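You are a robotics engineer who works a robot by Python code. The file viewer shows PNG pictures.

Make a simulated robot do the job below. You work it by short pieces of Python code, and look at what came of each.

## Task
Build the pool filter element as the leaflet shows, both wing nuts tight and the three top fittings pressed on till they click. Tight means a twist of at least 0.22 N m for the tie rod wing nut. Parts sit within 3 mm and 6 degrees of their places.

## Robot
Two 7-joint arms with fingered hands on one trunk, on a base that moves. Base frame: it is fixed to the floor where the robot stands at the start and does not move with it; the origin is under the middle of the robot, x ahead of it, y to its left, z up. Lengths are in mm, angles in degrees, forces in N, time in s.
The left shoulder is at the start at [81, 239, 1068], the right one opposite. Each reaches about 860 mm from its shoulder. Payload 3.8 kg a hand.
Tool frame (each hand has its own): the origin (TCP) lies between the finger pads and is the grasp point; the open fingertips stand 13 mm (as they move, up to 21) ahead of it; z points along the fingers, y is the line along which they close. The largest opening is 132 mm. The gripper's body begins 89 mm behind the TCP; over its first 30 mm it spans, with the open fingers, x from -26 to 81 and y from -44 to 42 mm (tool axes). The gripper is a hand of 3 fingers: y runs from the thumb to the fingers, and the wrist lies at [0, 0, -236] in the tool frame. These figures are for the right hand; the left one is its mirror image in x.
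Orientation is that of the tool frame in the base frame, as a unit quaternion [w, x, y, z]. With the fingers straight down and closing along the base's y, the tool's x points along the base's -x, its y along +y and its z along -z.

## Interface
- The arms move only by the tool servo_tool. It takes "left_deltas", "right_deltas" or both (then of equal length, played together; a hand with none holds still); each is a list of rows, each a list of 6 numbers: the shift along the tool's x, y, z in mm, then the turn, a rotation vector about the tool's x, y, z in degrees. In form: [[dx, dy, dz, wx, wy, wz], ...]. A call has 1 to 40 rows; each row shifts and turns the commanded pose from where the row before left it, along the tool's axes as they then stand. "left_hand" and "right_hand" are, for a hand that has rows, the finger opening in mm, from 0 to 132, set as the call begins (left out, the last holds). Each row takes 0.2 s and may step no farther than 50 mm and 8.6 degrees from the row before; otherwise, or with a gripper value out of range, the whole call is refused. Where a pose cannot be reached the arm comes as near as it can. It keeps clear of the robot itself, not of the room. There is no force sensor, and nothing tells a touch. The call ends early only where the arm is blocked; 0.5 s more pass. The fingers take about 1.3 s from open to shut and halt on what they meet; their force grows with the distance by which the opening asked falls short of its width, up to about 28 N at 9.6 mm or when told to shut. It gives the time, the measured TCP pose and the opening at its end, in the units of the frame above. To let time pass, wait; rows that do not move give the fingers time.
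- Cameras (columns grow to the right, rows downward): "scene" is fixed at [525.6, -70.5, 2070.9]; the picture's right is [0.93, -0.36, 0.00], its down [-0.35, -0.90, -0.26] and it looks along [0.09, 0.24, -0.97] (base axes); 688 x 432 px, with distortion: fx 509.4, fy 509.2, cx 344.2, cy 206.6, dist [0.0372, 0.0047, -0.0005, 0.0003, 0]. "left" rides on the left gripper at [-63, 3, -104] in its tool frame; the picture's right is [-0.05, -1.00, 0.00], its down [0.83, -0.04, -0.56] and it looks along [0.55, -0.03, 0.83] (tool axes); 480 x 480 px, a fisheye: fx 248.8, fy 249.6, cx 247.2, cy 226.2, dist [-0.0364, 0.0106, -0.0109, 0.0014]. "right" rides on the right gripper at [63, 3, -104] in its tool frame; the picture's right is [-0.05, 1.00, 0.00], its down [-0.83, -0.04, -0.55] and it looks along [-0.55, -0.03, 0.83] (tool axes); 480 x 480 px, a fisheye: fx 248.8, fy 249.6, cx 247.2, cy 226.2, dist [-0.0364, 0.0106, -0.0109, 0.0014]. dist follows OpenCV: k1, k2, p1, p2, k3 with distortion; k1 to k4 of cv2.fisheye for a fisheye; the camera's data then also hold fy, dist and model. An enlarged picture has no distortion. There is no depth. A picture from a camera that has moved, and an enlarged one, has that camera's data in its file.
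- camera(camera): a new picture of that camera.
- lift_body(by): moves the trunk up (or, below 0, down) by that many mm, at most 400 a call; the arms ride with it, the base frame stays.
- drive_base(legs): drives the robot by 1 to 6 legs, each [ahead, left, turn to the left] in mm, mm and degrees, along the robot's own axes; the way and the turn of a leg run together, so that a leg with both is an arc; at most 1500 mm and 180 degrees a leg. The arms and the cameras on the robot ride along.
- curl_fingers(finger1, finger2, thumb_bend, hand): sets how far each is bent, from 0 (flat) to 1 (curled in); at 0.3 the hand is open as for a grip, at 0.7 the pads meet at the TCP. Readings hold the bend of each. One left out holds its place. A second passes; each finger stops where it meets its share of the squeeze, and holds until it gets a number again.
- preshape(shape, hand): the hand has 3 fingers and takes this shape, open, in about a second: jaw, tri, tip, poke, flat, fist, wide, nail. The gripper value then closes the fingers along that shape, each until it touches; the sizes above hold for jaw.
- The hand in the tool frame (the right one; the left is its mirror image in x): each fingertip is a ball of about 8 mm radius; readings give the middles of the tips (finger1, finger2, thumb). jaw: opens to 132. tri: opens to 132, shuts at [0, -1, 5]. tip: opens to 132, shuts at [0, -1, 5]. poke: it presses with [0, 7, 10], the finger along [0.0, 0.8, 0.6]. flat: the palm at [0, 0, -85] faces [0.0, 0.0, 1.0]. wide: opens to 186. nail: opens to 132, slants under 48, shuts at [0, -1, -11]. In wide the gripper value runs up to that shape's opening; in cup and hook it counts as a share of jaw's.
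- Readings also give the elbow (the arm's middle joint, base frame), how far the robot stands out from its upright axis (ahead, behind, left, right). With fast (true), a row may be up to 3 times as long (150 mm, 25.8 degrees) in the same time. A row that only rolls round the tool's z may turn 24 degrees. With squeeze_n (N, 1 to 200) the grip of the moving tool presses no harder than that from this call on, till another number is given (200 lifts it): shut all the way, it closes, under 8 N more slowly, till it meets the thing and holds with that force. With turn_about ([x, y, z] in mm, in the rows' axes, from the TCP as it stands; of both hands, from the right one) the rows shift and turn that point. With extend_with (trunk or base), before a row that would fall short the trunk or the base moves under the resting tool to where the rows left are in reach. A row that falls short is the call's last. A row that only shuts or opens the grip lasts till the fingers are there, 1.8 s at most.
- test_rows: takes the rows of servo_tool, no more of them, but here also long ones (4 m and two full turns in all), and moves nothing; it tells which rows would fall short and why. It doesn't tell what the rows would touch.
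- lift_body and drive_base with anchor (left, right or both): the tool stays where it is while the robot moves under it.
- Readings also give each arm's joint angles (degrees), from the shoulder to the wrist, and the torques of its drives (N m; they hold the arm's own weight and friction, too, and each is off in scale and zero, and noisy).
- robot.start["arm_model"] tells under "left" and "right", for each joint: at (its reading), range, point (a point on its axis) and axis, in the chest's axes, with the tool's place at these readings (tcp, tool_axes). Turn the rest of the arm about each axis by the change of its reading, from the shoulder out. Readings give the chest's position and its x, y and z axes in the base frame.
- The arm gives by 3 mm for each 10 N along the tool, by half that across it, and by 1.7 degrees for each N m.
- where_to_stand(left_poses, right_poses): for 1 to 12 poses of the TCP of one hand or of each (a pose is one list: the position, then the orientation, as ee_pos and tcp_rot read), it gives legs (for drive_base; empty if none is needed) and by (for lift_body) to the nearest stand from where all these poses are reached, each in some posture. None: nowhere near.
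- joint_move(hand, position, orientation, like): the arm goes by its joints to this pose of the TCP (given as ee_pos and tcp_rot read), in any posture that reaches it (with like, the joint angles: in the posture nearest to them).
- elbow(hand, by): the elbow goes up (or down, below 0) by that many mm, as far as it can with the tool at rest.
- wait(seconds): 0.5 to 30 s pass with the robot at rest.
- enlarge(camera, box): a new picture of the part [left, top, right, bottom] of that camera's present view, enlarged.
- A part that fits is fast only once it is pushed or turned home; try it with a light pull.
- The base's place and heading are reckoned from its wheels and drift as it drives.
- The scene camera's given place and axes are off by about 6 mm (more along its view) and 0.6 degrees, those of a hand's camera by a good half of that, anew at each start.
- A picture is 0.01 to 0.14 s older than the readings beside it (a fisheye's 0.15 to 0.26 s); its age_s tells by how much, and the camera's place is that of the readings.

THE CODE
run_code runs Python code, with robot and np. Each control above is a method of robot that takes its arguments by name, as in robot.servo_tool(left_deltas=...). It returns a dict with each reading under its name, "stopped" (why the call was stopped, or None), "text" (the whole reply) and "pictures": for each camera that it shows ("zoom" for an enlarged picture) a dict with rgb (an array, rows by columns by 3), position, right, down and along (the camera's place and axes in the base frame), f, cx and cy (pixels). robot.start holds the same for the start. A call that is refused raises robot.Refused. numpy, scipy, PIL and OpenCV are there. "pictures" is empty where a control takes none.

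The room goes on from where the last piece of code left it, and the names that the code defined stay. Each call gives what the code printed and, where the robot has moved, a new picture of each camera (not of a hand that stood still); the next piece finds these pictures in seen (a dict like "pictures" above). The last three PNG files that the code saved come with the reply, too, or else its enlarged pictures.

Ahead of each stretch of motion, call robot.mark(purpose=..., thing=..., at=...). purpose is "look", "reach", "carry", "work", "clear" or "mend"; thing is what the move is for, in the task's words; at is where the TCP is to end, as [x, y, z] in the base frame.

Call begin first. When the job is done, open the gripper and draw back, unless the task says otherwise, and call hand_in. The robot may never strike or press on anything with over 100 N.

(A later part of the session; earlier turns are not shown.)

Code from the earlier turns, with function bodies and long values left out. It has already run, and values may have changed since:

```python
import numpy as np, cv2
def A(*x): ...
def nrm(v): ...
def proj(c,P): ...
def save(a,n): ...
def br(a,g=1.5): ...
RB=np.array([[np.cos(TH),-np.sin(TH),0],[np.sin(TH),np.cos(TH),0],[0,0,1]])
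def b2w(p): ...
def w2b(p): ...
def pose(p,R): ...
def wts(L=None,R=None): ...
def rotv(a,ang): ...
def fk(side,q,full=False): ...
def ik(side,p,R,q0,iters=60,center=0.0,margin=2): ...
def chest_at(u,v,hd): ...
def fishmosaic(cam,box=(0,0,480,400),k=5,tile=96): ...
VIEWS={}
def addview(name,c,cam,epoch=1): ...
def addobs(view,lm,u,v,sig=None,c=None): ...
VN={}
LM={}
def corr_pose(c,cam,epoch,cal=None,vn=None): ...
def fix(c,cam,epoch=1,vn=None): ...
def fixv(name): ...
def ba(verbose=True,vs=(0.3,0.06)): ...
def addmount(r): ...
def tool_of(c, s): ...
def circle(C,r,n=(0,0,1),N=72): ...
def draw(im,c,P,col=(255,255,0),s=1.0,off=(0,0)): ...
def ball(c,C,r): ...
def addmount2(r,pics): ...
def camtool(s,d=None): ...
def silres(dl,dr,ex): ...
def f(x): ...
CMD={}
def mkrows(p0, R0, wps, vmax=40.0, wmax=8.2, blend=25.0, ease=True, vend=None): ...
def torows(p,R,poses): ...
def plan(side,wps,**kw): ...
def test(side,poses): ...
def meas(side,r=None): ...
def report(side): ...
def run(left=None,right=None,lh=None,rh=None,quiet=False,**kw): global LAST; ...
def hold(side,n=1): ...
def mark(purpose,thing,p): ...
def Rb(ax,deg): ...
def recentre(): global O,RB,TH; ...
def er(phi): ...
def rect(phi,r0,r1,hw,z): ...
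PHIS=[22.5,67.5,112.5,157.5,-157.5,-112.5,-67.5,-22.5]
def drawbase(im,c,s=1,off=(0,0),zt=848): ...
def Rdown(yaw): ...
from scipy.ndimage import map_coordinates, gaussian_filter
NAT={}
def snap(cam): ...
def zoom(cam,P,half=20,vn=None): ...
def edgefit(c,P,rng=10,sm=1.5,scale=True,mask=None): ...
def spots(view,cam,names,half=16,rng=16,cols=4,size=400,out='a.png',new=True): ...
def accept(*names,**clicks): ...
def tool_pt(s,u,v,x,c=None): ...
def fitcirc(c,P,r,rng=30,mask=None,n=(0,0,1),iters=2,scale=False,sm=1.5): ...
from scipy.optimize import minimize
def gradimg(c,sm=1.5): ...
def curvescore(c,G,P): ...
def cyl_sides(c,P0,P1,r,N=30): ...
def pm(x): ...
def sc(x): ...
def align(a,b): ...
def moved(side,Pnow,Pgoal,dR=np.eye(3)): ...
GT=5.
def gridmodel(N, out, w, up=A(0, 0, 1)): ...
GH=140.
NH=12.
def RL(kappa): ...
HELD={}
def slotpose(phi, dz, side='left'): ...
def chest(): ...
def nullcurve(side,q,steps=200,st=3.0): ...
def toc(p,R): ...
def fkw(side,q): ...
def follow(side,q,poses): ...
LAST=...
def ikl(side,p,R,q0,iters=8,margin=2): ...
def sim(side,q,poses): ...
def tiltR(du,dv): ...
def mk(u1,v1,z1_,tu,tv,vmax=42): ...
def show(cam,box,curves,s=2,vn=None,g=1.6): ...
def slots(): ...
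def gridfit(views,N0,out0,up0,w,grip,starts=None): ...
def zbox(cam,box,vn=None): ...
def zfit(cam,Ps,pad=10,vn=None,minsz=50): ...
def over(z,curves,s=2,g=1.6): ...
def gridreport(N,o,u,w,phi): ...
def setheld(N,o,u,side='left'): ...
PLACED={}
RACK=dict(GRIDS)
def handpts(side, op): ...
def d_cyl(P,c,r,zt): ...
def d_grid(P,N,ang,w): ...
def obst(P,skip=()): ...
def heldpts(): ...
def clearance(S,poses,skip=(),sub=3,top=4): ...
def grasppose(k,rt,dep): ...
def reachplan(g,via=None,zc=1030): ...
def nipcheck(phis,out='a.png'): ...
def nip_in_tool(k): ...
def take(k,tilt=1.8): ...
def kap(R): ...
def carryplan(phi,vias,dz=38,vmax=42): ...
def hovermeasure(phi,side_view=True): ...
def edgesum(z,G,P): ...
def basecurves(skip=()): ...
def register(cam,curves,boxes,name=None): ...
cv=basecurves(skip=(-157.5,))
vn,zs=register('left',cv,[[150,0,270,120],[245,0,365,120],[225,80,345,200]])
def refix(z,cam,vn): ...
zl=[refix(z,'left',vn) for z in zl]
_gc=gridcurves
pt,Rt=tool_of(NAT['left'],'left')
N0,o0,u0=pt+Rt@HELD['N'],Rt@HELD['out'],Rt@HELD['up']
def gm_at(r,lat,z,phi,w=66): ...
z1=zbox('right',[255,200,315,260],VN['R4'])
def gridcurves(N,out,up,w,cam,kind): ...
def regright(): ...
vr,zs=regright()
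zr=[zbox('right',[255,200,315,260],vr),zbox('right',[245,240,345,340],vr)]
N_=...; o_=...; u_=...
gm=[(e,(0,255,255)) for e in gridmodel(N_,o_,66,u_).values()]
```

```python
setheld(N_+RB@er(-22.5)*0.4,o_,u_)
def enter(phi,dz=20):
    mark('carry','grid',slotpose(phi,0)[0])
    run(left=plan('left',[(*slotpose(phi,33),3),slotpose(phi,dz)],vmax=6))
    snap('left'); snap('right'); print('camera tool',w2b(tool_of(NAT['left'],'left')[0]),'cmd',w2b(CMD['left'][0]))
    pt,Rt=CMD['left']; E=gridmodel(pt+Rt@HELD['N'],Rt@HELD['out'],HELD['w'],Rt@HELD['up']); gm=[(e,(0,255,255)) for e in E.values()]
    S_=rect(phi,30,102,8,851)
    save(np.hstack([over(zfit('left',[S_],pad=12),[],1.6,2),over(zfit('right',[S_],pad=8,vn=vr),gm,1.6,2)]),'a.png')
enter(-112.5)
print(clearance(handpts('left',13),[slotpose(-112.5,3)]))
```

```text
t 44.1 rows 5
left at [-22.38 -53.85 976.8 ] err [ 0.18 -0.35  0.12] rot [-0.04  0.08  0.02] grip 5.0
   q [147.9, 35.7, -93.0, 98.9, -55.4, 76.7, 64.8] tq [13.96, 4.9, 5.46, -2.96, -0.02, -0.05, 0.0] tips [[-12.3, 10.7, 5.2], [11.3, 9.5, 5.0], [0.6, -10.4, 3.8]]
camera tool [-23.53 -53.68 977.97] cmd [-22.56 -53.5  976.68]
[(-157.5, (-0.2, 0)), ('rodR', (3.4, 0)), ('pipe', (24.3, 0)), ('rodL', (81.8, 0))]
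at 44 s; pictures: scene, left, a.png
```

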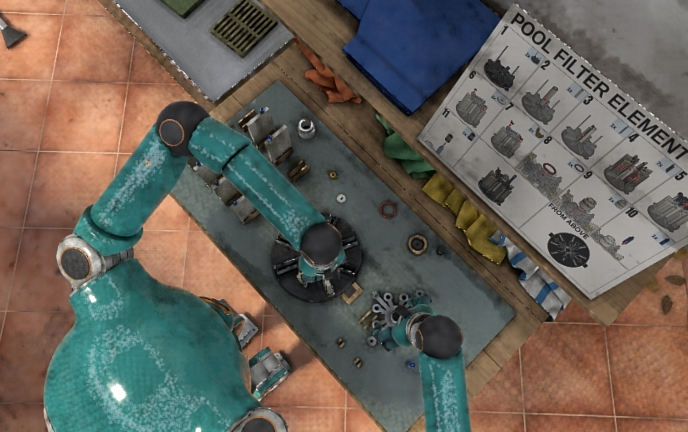

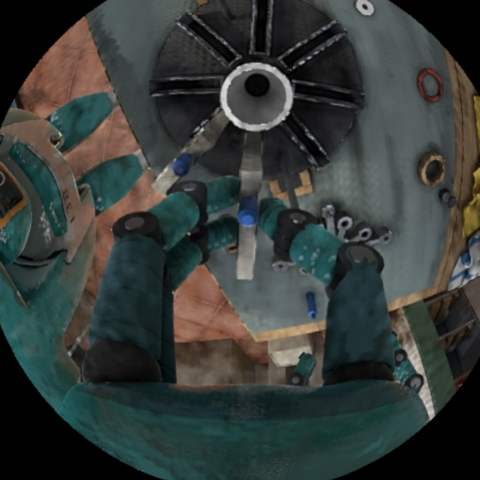

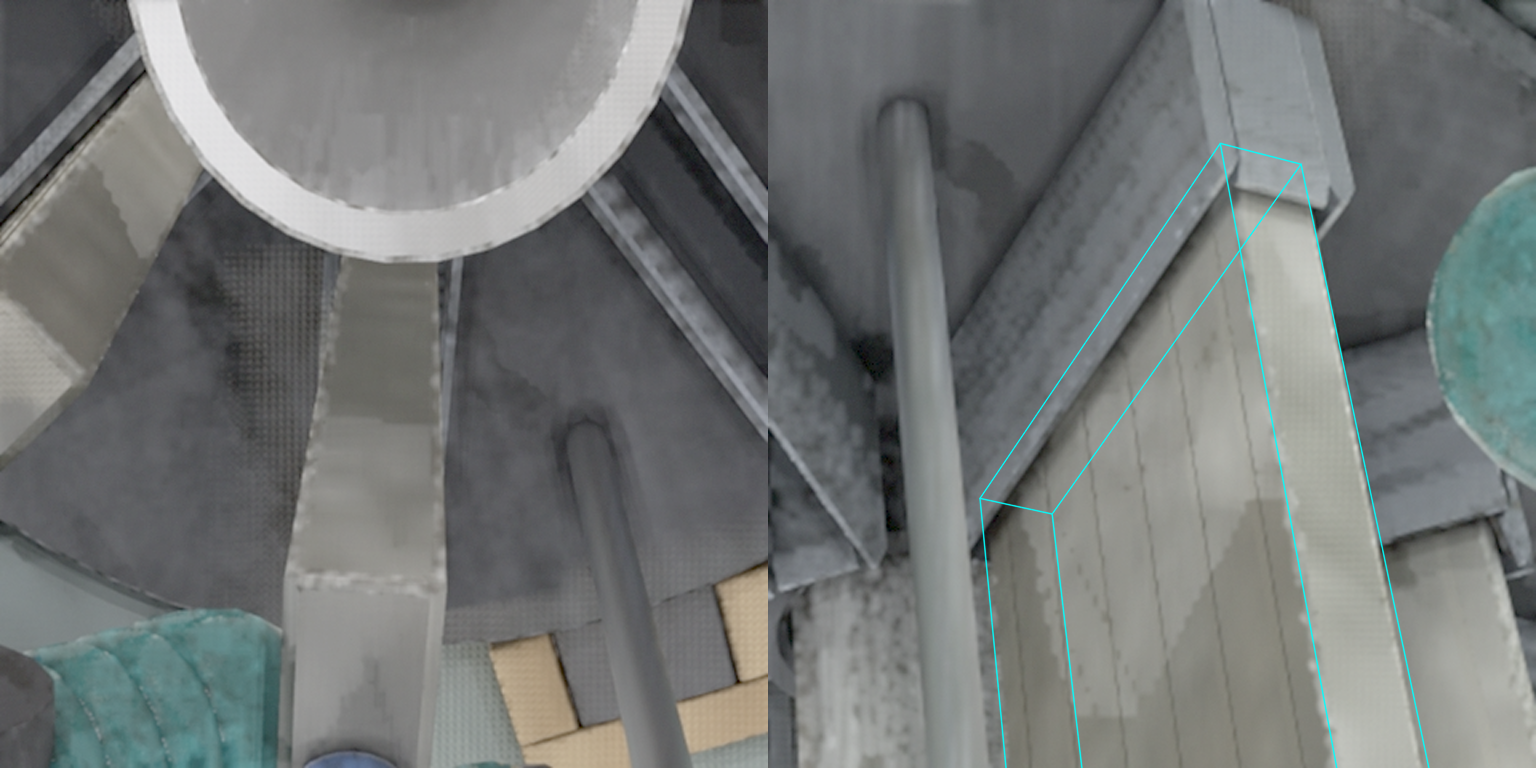

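```python
run(left=plan('left',[slotpose(-112.5,1.5)],vmax=8))
mark('clear','grid',CMD['left'][0]+A(0,0,70))
run(left=hold('left',2),lh=14)
PLACED[-112.5]=66; del RACK['B4']
snap('left'); save(br(zbox('left',[120,130,340,310])['rgb']),'b.png')
nipcheck([-112.5,-157.5])
```

```text
t 45.2 rows 4
left at [-21.8  -53.23 958.2 ] err [0.76 0.28 0.02] rot [-0.04  0.08  0.02] grip 5.0
   q [146.5, 35.1, -94.0, 100.1, -57.1, 74.8, 65.7] tq [14.3, 4.98, 5.5, -2.85, -0.02, -0.07, 0.01] tips [[-12.3, 10.7, 5.2], [11.3, 9.5, 5.0], [0.6, -10.4, 3.8]]
t 46.4 rows 2
left at [-21.8  -53.23 958.2 ] err [0.76 0.28 0.02] rot [-0.08  0.18 -0.14] grip 14.5
   q [146.5, 35.1, -94.0, 100.1, -57.1, 74.7, 65.7] tq [14.41, 5.37, 5.41, -2.98, -0.02, 0.01, -0.01] tips [[-12.4, 14.8, 5.0], [12.1, 13.8, 4.8], [0.3, -15.4, 3.8]]
at 46 s; pictures: scene, left, b.png, a.png
```

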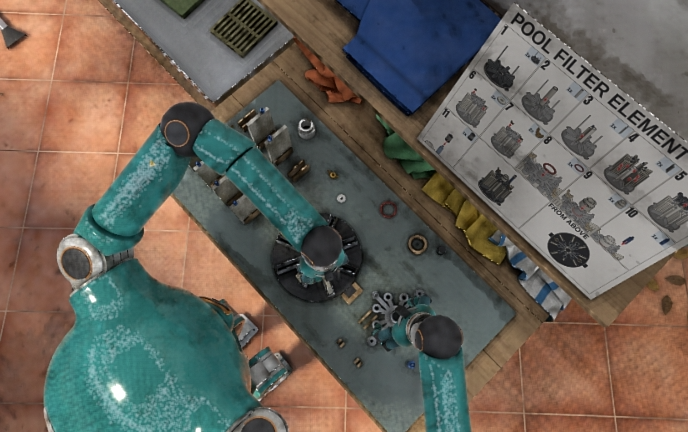

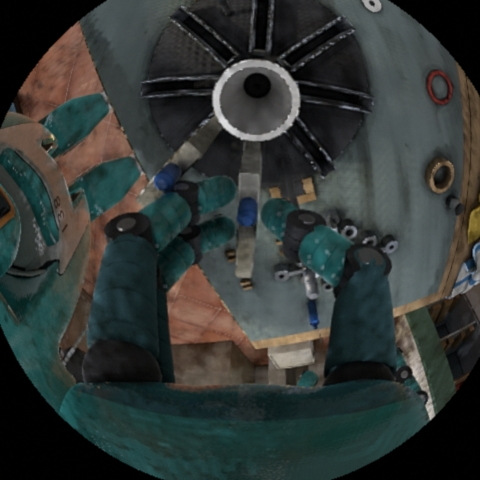

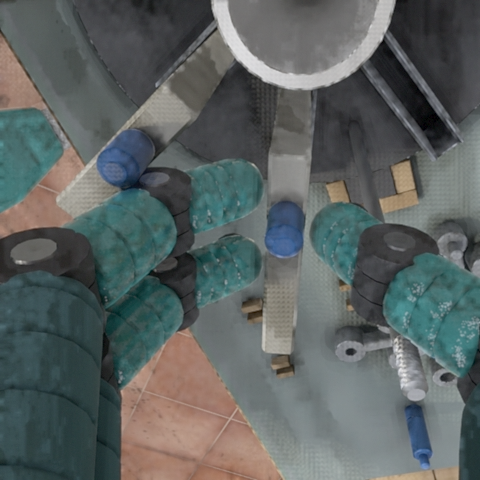

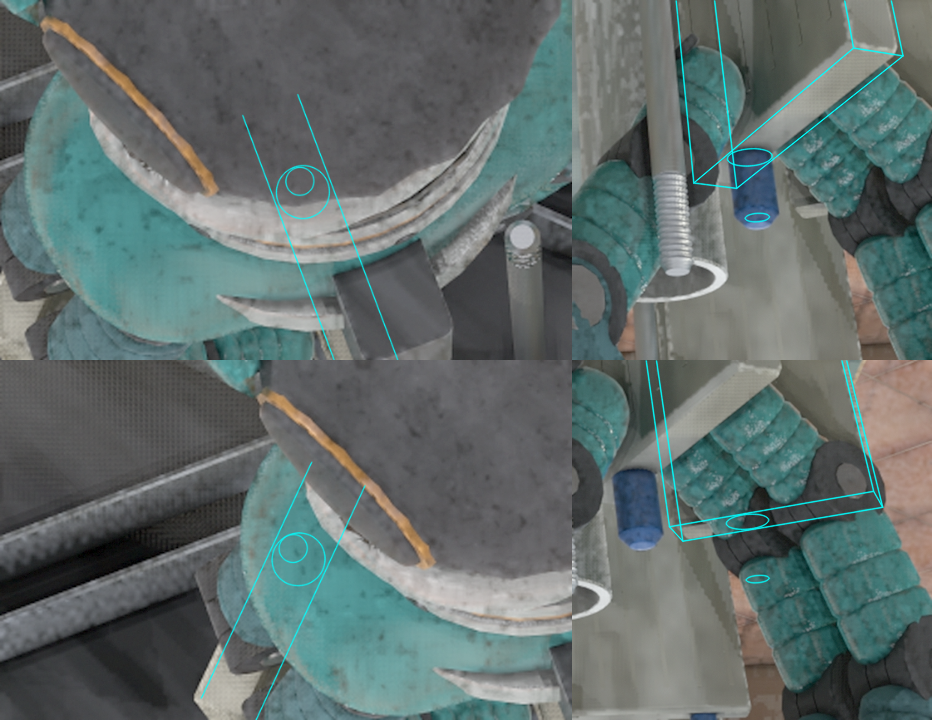

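```python
def nextgrid(k,rt,dep,op_now,op=24):
    g=grasppose(k,rt,dep); ps=reachplan(g)
    print(clearance(handpts('left',op_now),ps[:4]),clearance(handpts('left',op),ps[3:]))
    r=test('left',ps); qs,em=sim('left',A(LAST['left_joint angles']),ps); print(np.round(qs[-1]),em)
    if 'every row is in reach' not in r['text']: return False
    if op_now==op:
        mark('reach','grid',g[0]); run(left=ps)
    else:
        pre=(g[0]+A(0,0,55),g[1]); ps=reachplan(pre,zc=1030)
        mark('reach','grid',g[0]); run(left=ps); run(left=plan('left',[g],vmax=26),lh=op)
    nip_in_tool(k); return True
nextgrid('B3',55.5,13,14)
```

```text
[(-112.5, (2.4, 0)), ('rodR', (3.9, 0)), (-157.5, (7.2, 0)), ('pipe', (24.5, 0))] [('B3', (5.7, 10)), ('B2', (16.2, 10)), ('rodL', (29.7, 2)), ('pipe', (50.8, 0))]
left 14 every row is in reach | left fingertips at the last pose, as now bent (base frame): [[547.0, 445.0, 938.0], [525.0, 435.0, 938.0], [547.0, 412.0, 939.0]]
[126.  77. -88. 103. -73.  87. -39.] 0.007038868323527008
t 49.3 rows 12
left at [102.   256.88 997.1 ] err [-1.43 -0.43 -0.72] rot [ 0.    0.   -0.03] grip 14.5
   q [130.6, 77.4, -85.1, 99.0, -69.3, 94.5, -39.9] tq [13.21, 2.03, 6.08, -1.75, -0.16, -0.12, 0.02] tips [[-12.4, 14.8, 5.0], [12.1, 13.8, 4.8], [0.3, -15.4, 3.8]]
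t 50.4 rows 4
left at [102.62 258.14 943.7 ] err [-0.81  0.83  0.88] rot [ 0.    0.   -0.03] grip 23.9
   q [126.6, 77.6, -88.6, 102.7, -72.6, 87.3, -38.8] tq [12.86, 2.76, 6.34, -1.42, -0.12, -0.13, 0.02] tips [[-12.2, 20.5, 5.0], [12.2, 19.8, 6.1], [0.1, -21.1, 3.9]]
nipple in tool [  5.23  -0.71 -19.46] planned [  6.5  -1.  -20.5]
at 50 s; pictures: scene, left, b.png
```

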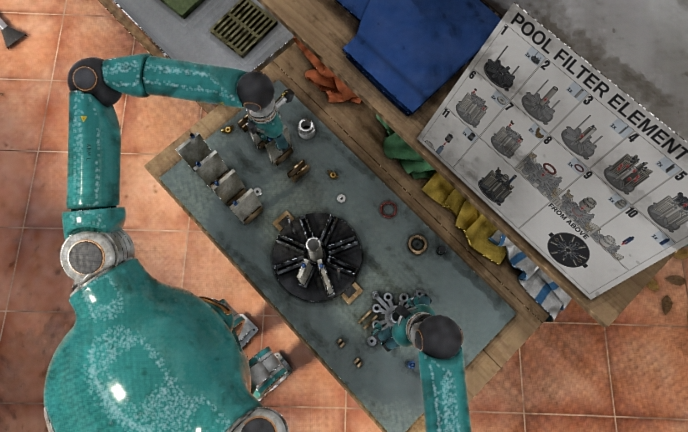

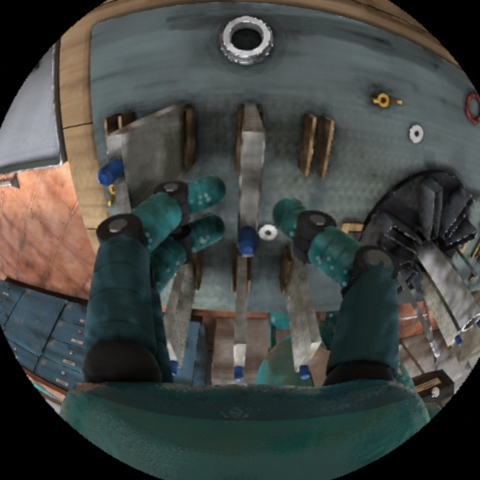

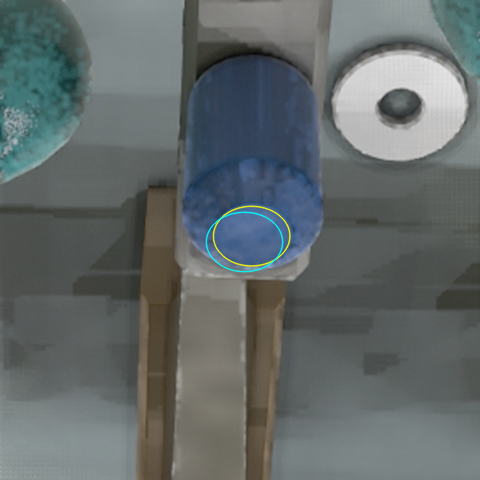

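```python
mark('reach','grid',CMD['left'][0]); run(left=hold('left'),lh=0,squeeze_n=24)
take('B3'); h=w2b(slotpose(112.5,38)[0]); print(h)
ps,ok=carryplan(112.5,[(92,240,1105,0.25,60),(-42,125,1110,0.93,35),(h[0]-4,h[1]+10,1035,1,25)])
```

```text
t 51.7 rows 1
left at [102.83 258.38 943.1 ] err [-0.6   1.07  0.28] rot [-0.02 -0.11  0.09] grip 5.0
   q [126.6, 77.7, -88.6, 102.8, -72.7, 87.2, -38.8] tq [13.04, 1.6, 6.28, -1.9, -0.06, -0.07, -0.01] tips [[-11.3, 8.5, 5.5], [11.8, 9.1, 4.9], [-0.1, -12.0, 4.0]]
[-22.22  50.87 990.14]
held [('base', (7.5, 17)), ('pipe', (16.5, 17)), ('rodL', (17.0, 14)), ('A4', (26.4, 12))] 
hand [('rodL', (10.0, 18)), ('pipe', (24.4, 18)), ('B2', (30.8, 0)), (-157.5, (42.7, 18))]
[152.  54. -99. 114. -54.  75. 104.] max j6 103.63801884229213 0.005974855492238809
left 20 every row is in reach | left fingertips at the last pose, as now bent (base frame): [[488.0, 190.0, 948.0], [505.0, 172.0, 948.0], [512.0, 196.0, 948.0]]
at 52 s; pictures: scene, left
```

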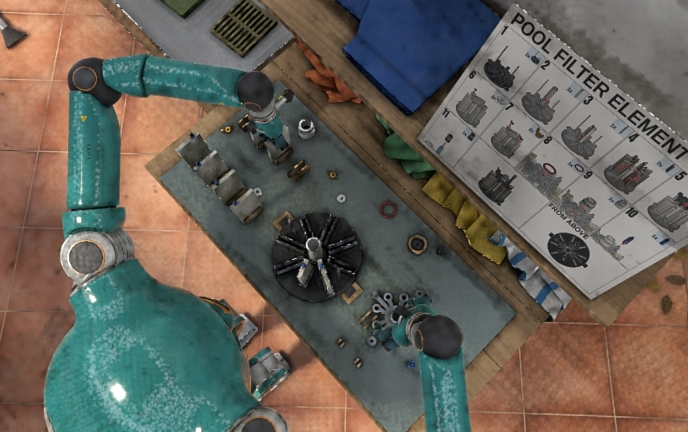

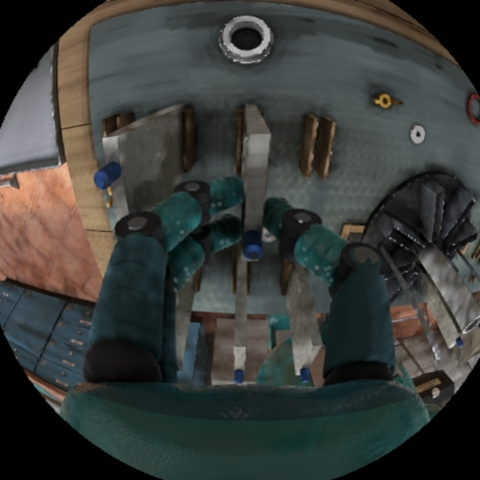

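```python
def boxof(cam,Ps,pad=8,minsz=50):
    uv=proj(fix(NAT[cam],cam),np.vstack(Ps)); c=(uv.min(0)+uv.max(0))/2; h=max((uv.max(0)-uv.min(0)).max()/2+pad,minsz/2)
    return [max(c[0]-h,0),max(c[1]-h,0),min(c[0]+h,480),min(c[1]+h,480)]
def hovermeasure(phi,kind='end',side_view=False):
    global vr,vn
    snap('left'); snap('right'); pt,Rt=tool_of(NAT['left'],'left'); w=HELD['w']
    N0,o0,u0=pt+Rt@HELD['N'],Rt@HELD['out'],Rt@HELD['up']; E=gridmodel(N0,o0,w,u0); a=1 if (NAT['left']['position']-N0)@o0>0 else 0
    ph0=phi if a else phi+180
    cv=basecurves(skip=(() if a else (phi,)))
    boxes=[boxof('left',[rect(ph0+d,30,102,8,851)]) for d in (-45,0,45)]+[boxof('left',[circle(LM['pipe2'],16)])]
    vn,zs=register('left',cv,boxes)
    zl=[zfit('left',[E['t',a,1],E['t',a,0]],pad=18,vn=vn),zfit('left',[E['t',a,0],E['t',1-a,0],E['nt']],pad=12,vn=vn)]; zr=[]
    if side_view:
        vr,_=regright()
        zr=[zfit('right',[E['h',1,1],E['h',-1,1]],pad=12,vn=vr),zfit('right',[E['v',0,1],E['v',1,-1],E['v',0,-1],E['v',1,1]],pad=8,vn=vr)]
    N,o,u=gridfit([(zl,kind)]+([(zr,'side')] if side_view else []),N0,o0,u0,w,pt+Rt@A(0,0,4.5),starts=[A(0,b,0,a_,c_,0) for a_,b,c_ in ((0,0,0),(1.2,0,1),(-1.2,0,-1),(0,1,-1.2),(0,-1,1.2))])
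    gridreport(N,o,u,w,phi); print('camera tool',w2b(pt),'cmd',w2b(CMD['left'][0]))
    gm=[(e,(0,255,255)) for e in gridmodel(N,o,w,u).values()]
    save(np.hstack([over(z,[c for c,w_ in cv],1,2) for z in zs]),'b.png')
    save(np.hstack([over(z,slots()+gm,1.9 if not side_view else 1.3,2) for z in zl+zr[:1]]),'a.png')
    return N,o,u,zl,zr
if ok:
    mark('carry','grid',slotpose(112.5,0)[0]); run(left=ps)
    N_,o_,u_,zl,zr=hovermeasure(112.5)
```

```text
t 56.2 rows 19
left at [-23.26  51.04 990.2 ] err [-1.04  0.16  0.06] rot [-0.13  0.28  0.04] grip 5.1
   q [146.6, 54.7, -91.8, 113.9, -57.5, 79.6, 107.2] tq [13.79, 2.7, 5.77, -3.42, 0.08, 0.09, -0.02] tips [[-11.3, 8.5, 5.5], [11.8, 9.1, 4.9], [-0.1, -12.0, 4.0]]
vn [-0.48 -0.72 -0.36 -0.    0.07  0.17] -47.646934444697 -33.52762724609663
[(np.float64(-23.88), [-0.2, -0.6, -2.0, 0.2, -0.6, 0.3]), (np.float64(-23.47), [0.0, -0.5, -0.6, 0.2, -0.5, 0.2]), (np.float64(-23.26), [0.2, -0.5, -4.4, 0.2, -0.3, 0.2])]
nipple r,lat,z 48.144321641643 0.5165496518323964 1008.9682970483366 | bottom r,lat,z 49.77795398624322 1.5852602677495284 856.9808334107651 | yaw 0.5414900320647855
camera tool [-23.27  50.01 989.9 ] cmd [-22.22  50.87 990.14]
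at 56 s; pictures: scene, left, b.png, a.png
```

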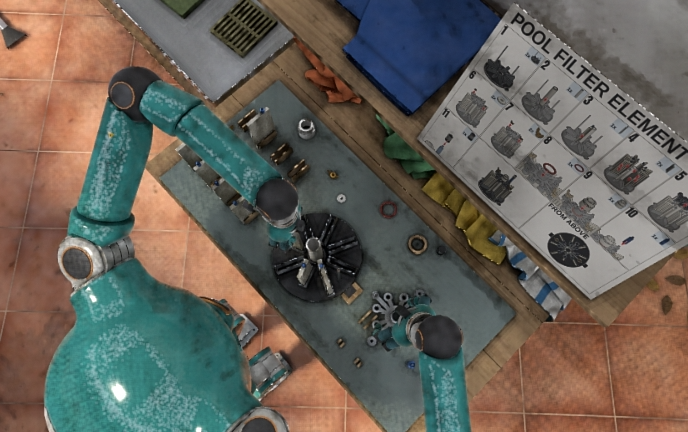

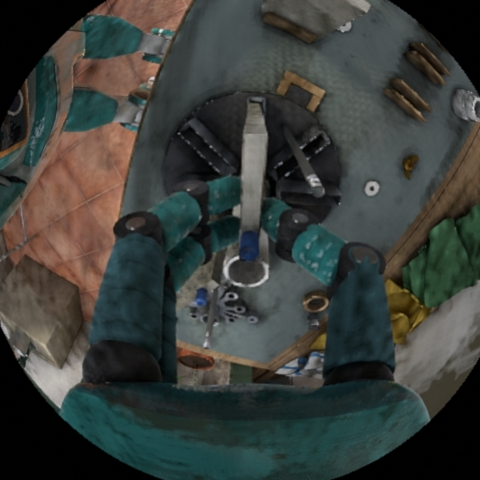

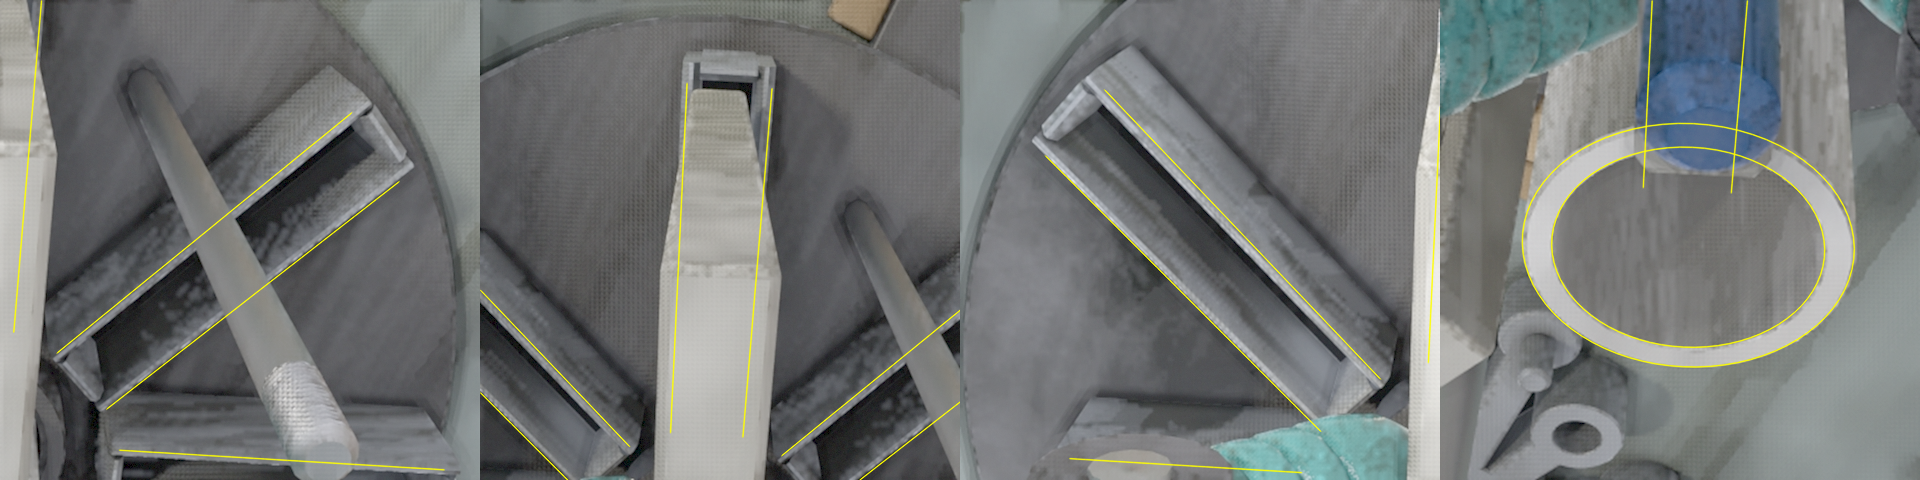

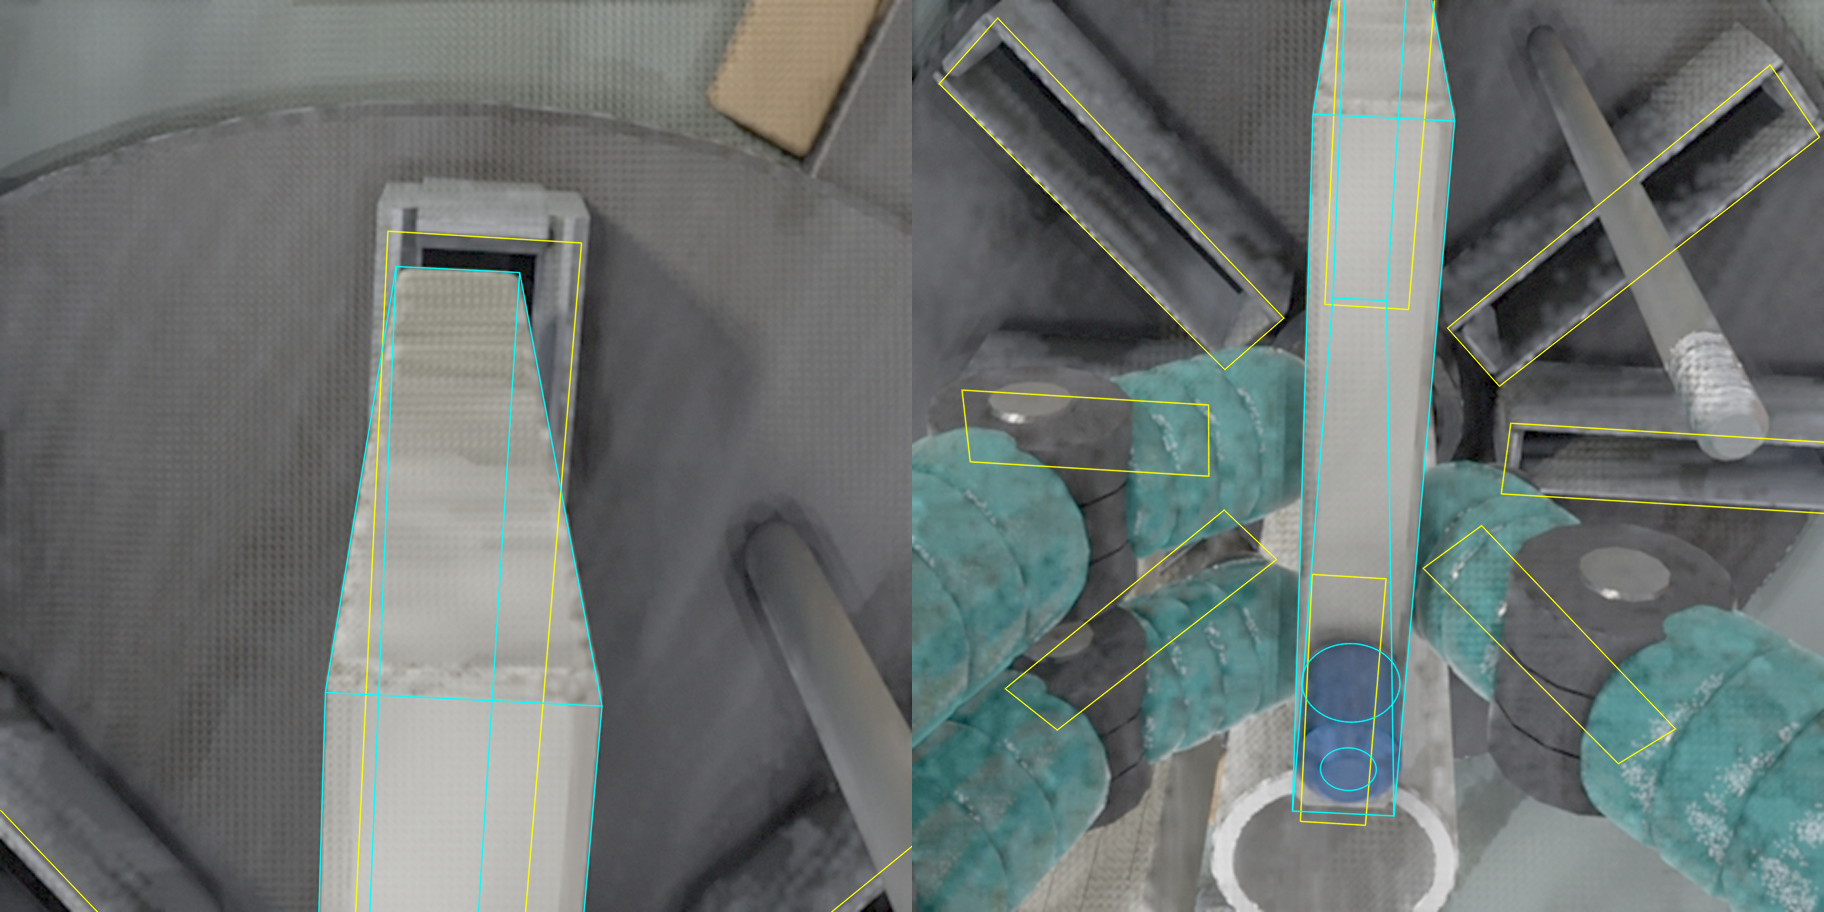

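```python
setheld(N_+A(0,0,1.8)+RB@er(112.5)*0.3,o_,nrm(u_+RB@er(112.5)*0.004))
enter(112.5)
print(clearance(handpts('left',20),[slotpose(112.5,0)]))
```

```text
t 57.7 rows 5
left at [-22.18  52.11 973.1 ] err [-0.5   0.65  0.48] rot [0.34 0.03 0.18] grip 5.2
   q [145.3, 54.5, -92.6, 115.7, -60.1, 77.5, 108.1] tq [12.96, 2.3, 5.51, -2.79, -0.11, -0.01, -0.05] tips [[-11.3, 8.5, 5.5], [11.8, 9.1, 4.9], [-0.1, -12.0, 4.0]]
camera tool [-23.14  50.39 972.35] cmd [-21.67  51.46 972.62]
[('rodL', (5.2, 0)), ('pipe', (23.7, 0)), (-157.5, (30.5, 0)), (-112.5, (54.9, 0))]
at 58 s; pictures: scene, left, a.png
```

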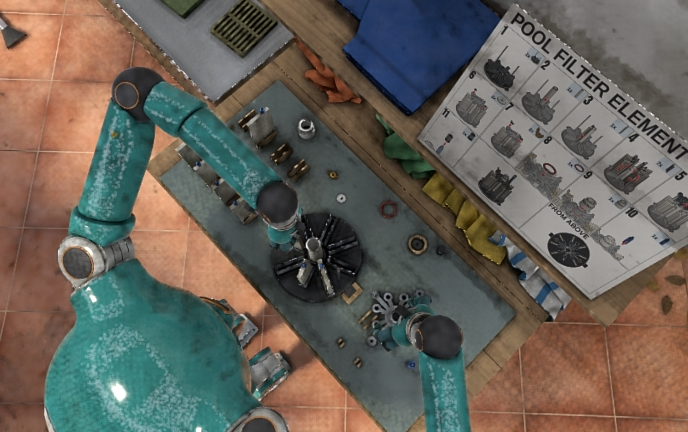

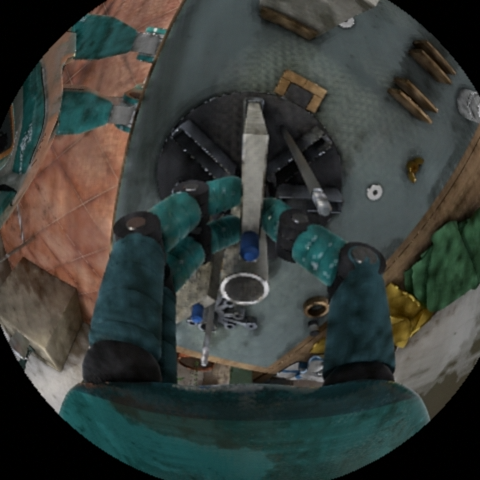

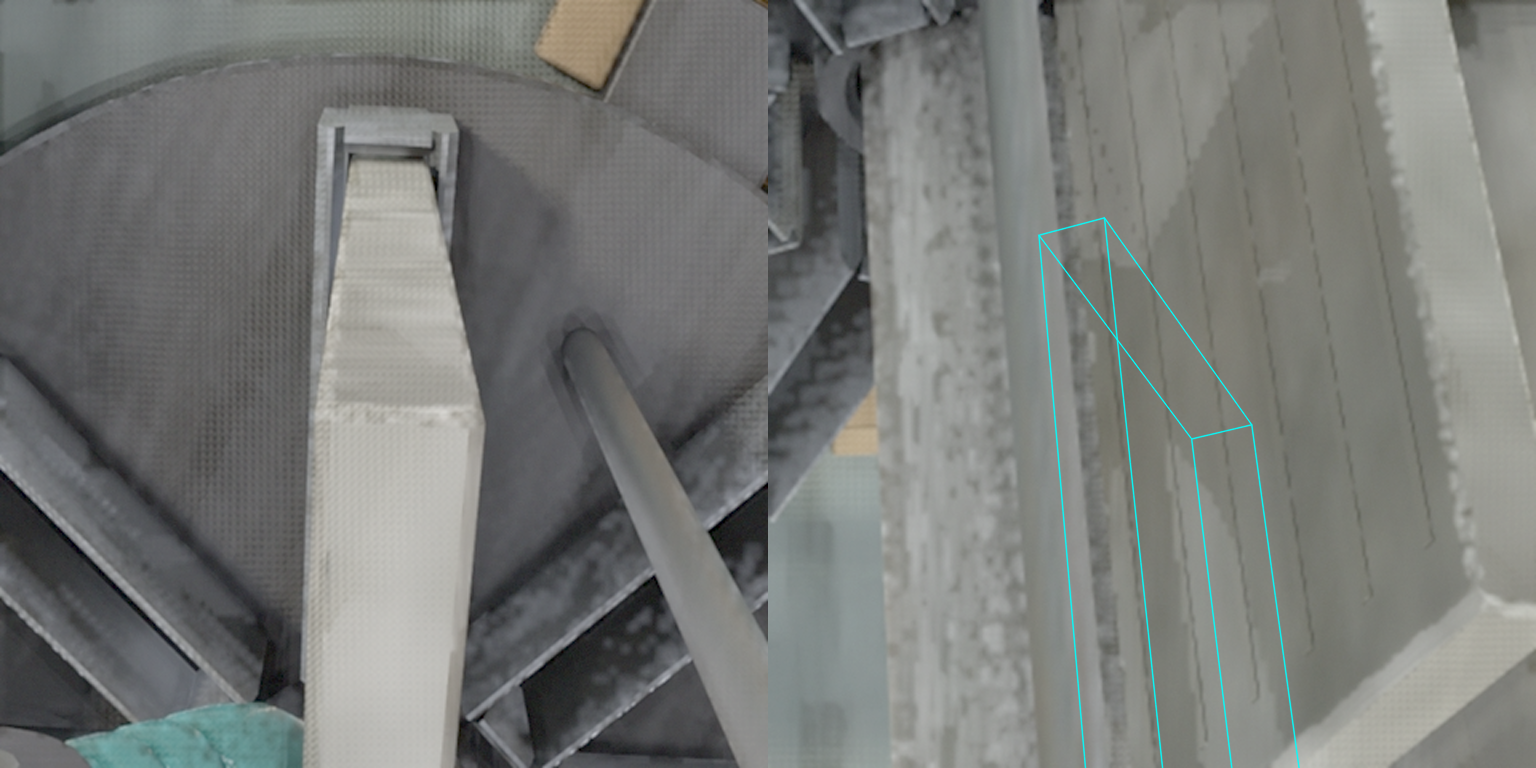

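```python
def finish(phi,dz=0,op=22):
    run(left=plan('left',[slotpose(phi,dz)],vmax=8))
    snap('left'); print('camera tool',w2b(tool_of(NAT['left'],'left')[0]),'cmd',w2b(CMD['left'][0]))
    err=(meas('left')[0]-CMD['left'][0])[2]
    if err>2.5: print('NOT SEATED?',err); return False
    mark('clear','grid',CMD['left'][0]+A(0,0,70))
    run(left=hold('left'),lh=op)
    PLACED[phi]=66; del RACK[HELD['name']]; return True
if finish(112.5): nextgrid('B2',55.5,13,22,22)
nipcheck([112.5,-112.5,-157.5])
```

```text
t 59.0 rows 4
left at [-23.58  52.89 953.  ] err [-1.91  1.43  0.38] rot [0.18 0.03 0.08] grip 5.2
   q [143.7, 53.8, -94.6, 117.1, -62.5, 74.7, 109.0] tq [13.17, 3.4, 5.49, -2.45, -0.14, -0.1, 0.02] tips [[-11.3, 8.5, 5.5], [11.8, 9.1, 4.9], [-0.1, -12.0, 4.0]]
camera tool [-22.13  51.26 954.14] cmd [-21.67  51.46 952.62]
t 60.1 rows 1
left at [-23.58  52.89 953.  ] err [-1.91  1.43  0.38] rot [0.18 0.03 0.08] grip 20.9
   q [143.7, 53.8, -94.6, 117.1, -62.5, 74.7, 109.0] tq [13.17, 2.12, 5.44, -2.74, -0.03, 0.0, -0.02] tips [[-12.2, 18.3, 5.2], [12.1, 18.3, 5.5], [0.2, -20.6, 4.1]]
[('rodL', (5.3, 0)), (112.5, (6.8, 0)), ('pipe', (24.3, 0)), (-157.5, (33.4, 0))] [('B2', (4.8, 15)), ('rodL', (29.1, 1)), (112.5, (50.2, 0)), ('pipe', (73.3, 0))]
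left 19 every row is in reach | left fingertips at the last pose, as now bent (base frame): [[541.0, 515.0, 938.0], [519.0, 506.0, 937.0], [545.0, 474.0, 939.0]]
[120.  82. -84.  95. -75.  90. -50.] 0.009908200920796981
t 64.6 rows 19
left at [124.44 320.41 942.5 ] err [ 0.17 -0.8  -0.32] rot [0.13 0.09 0.09] grip 21.3
   q [119.9, 81.4, -83.2, 95.5, -75.2, 90.7, -49.7] tq [12.78, 3.44, 6.47, -1.26, -0.11, -0.12, 0.0] tips [[-11.8, 19.0, 5.1], [12.1, 18.3, 5.5], [0.2, -20.6, 4.1]]
nipple in tool [ -8.53  -0.29 -19.47] planned [ -6.5  -1.  -20.5]
at 65 s; pictures: scene, left, b.png, a.png
```

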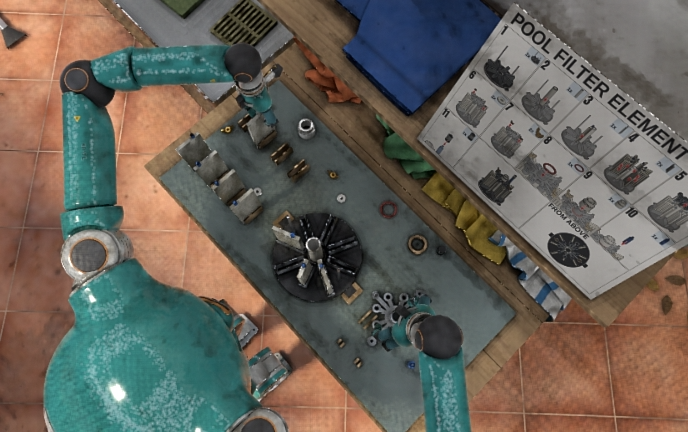

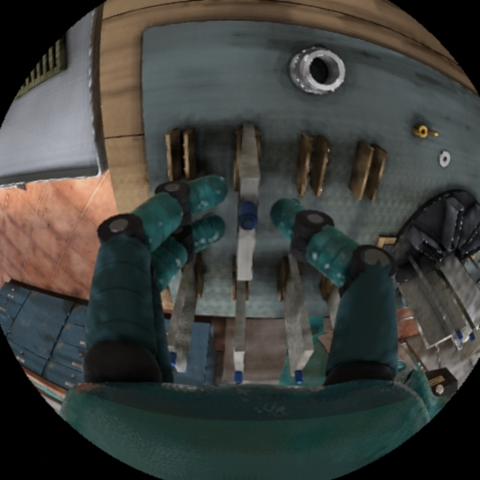

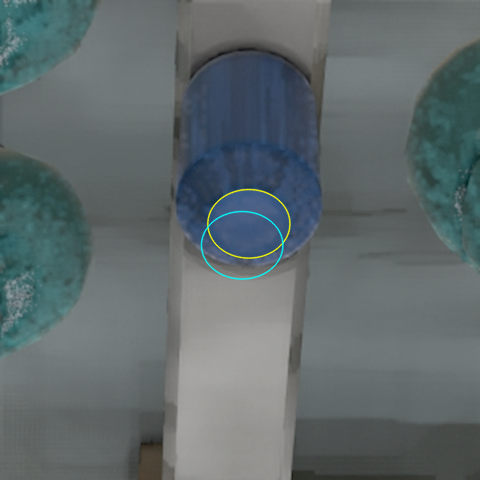

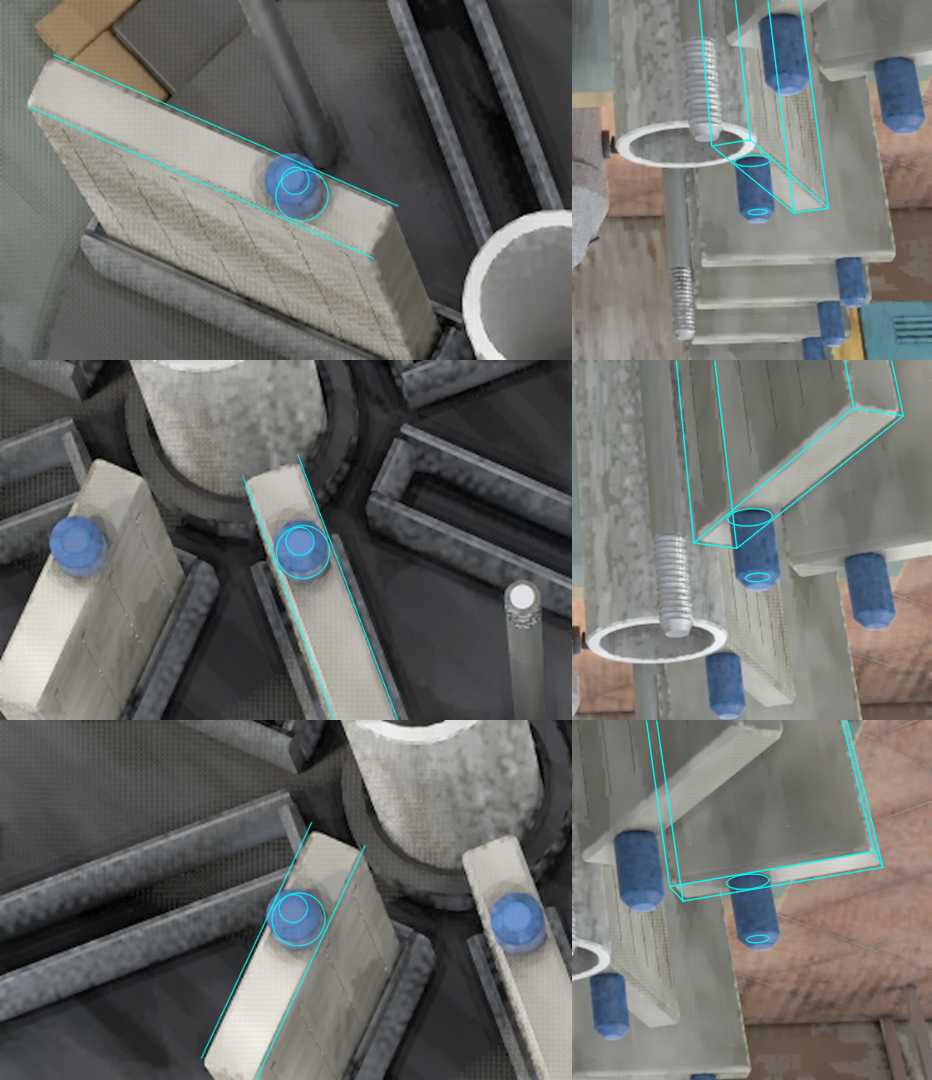

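```python
def carryplan(phi,vias,dz=38,vmax=42,dr=0):
    p,R=CMD['left']; hov=slotpose(phi,dz); hov=(hov[0]+RB@er(phi)*dr,hov[1]); k1=kap(hov[1])
    wps=[(p+A(0,0,40),R,15)]+[(b2w(v[:3]),RL(k1*v[3]) if v[3]<1 else hov[1],v[4]) for v in vias]+[hov]
    ps=plan('left',wps,vmax=vmax)
    print('held',clearance(heldpts(),ps[1:],skip=(HELD['name'],'mat')),'\nhand',clearance(handpts('left',6.5),ps,skip=(HELD['name'],)))
    qs,em=sim('left',A(LAST['left_joint angles']),ps); print(np.round(qs[-1]),'max j6',qs[:,5].max(),em)
    r=test('left',ps+[slotpose(phi,0)]); return ps,'every row is in reach' in r['text']
mark('reach','grid',CMD['left'][0]); run(left=hold('left'),lh=0,squeeze_n=24)
take('B2'); HELD['N'][0]-=1; h=w2b(slotpose(67.5,38)[0]); print(h)
ps,ok=carryplan(67.5,[(115,290,1020,0.2,40),(70,150,1025,0.95,30),(h[0]+12,h[1]+29,1015,1,20)],dz=42,dr=7)
```

```text
t 65.7 rows 1
left at [124.4  320.32 942.8 ] err [ 0.14 -0.89 -0.02] rot [0.13 0.09 0.09] grip 4.9
   q [119.9, 81.5, -83.2, 95.5, -75.1, 90.7, -49.7] tq [12.98, 2.81, 6.43, -1.27, -0.1, -0.15, 0.01] tips [[-11.8, 9.7, 4.9], [12.8, 9.7, 4.3], [0.2, -10.8, 3.8]]
[ 22.6   51.79 990.14]
held [('base', (11.5, 16)), (112.5, (21.3, 16)), ('rodL', (22.1, 16)), ('pipe', (23.5, 16))] 
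hand [('rodL', (6.2, 17)), (112.5, (29.0, 17)), ('pipe', (33.2, 17)), (-157.5, (77.2, 17))]
[ 128.   52.  -71.  107.  -71.   95. -117.] max j6 101.0327202466755 0.008888392531062236
left 19 every row is in reach | left fingertips at the last pose, as now bent (base frame): [[554.0, 193.0, 948.0], [555.0, 217.0, 948.0], [534.0, 205.0, 948.0]]
at 66 s; pictures: scene, left
```

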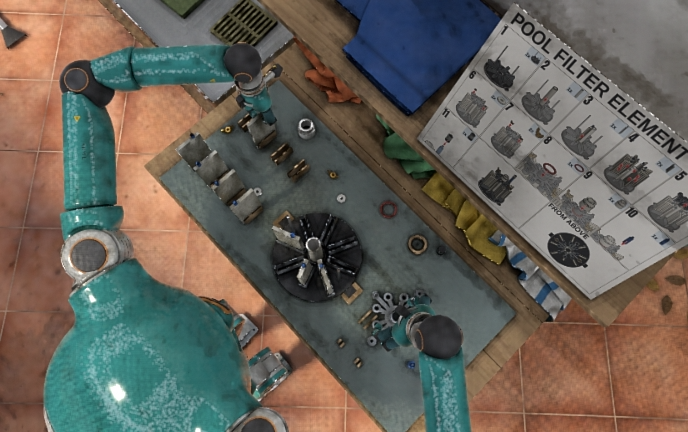

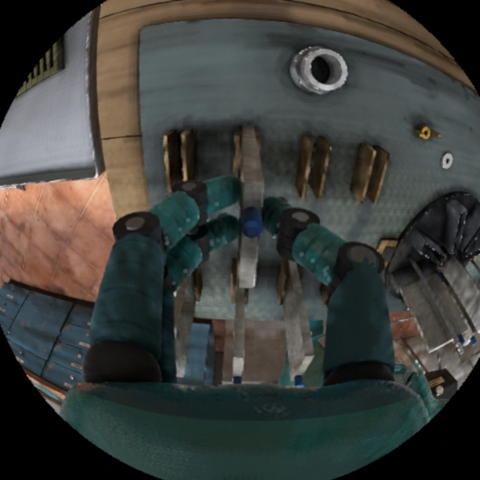

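```python
if ok:
    mark('carry','grid',slotpose(67.5,0)[0]); run(left=ps)
    N_,o_,u_,zl,zr=hovermeasure(67.5,side_view=True)
```

```text
t 69.7 rows 18
left at [ 23.33  56.99 994.2 ] err [-1.94 -1.27  0.06] rot [ 0.06 -0.09 -0.16] grip 5.5
   q [129.2, 52.5, -71.4, 107.8, -70.9, 94.9, -117.0] tq [14.37, 4.03, 6.32, -1.82, -0.09, -0.14, -0.04] tips [[-11.8, 9.7, 4.9], [12.8, 9.7, 4.3], [0.2, -10.8, 3.8]]
vn [-1.2   1.26 -1.52 -0.11  0.02  0.06] -70.39534198442045 -47.91757253410591
vn [-0.14 -0.77 -0.94  0.1  -0.14  0.1 ] -67.76572123777896 -39.7383622923554
[(np.float64(-26.97), [3.5, -1.3, -2.1, -0.5, 1.0, -0.1]), (np.float64(-25.96), [2.7, -1.3, -1.0, -0.8, 0.7, -0.3]), (np.float64(-25.94), [2.7, -1.4, -1.0, -0.8, 0.7, -0.3])]
nipple r,lat,z 57.37186084123135 -0.037463913152657874 1014.3157408529273 | bottom r,lat,z 54.99081501461017 -1.3207348409861526 862.3398090857645 | yaw -0.23037253618858883
camera tool [ 23.32  56.33 995.1 ] cmd [ 25.28  58.26 994.14]
at 70 s; pictures: scene, left, b.png, a.png
```

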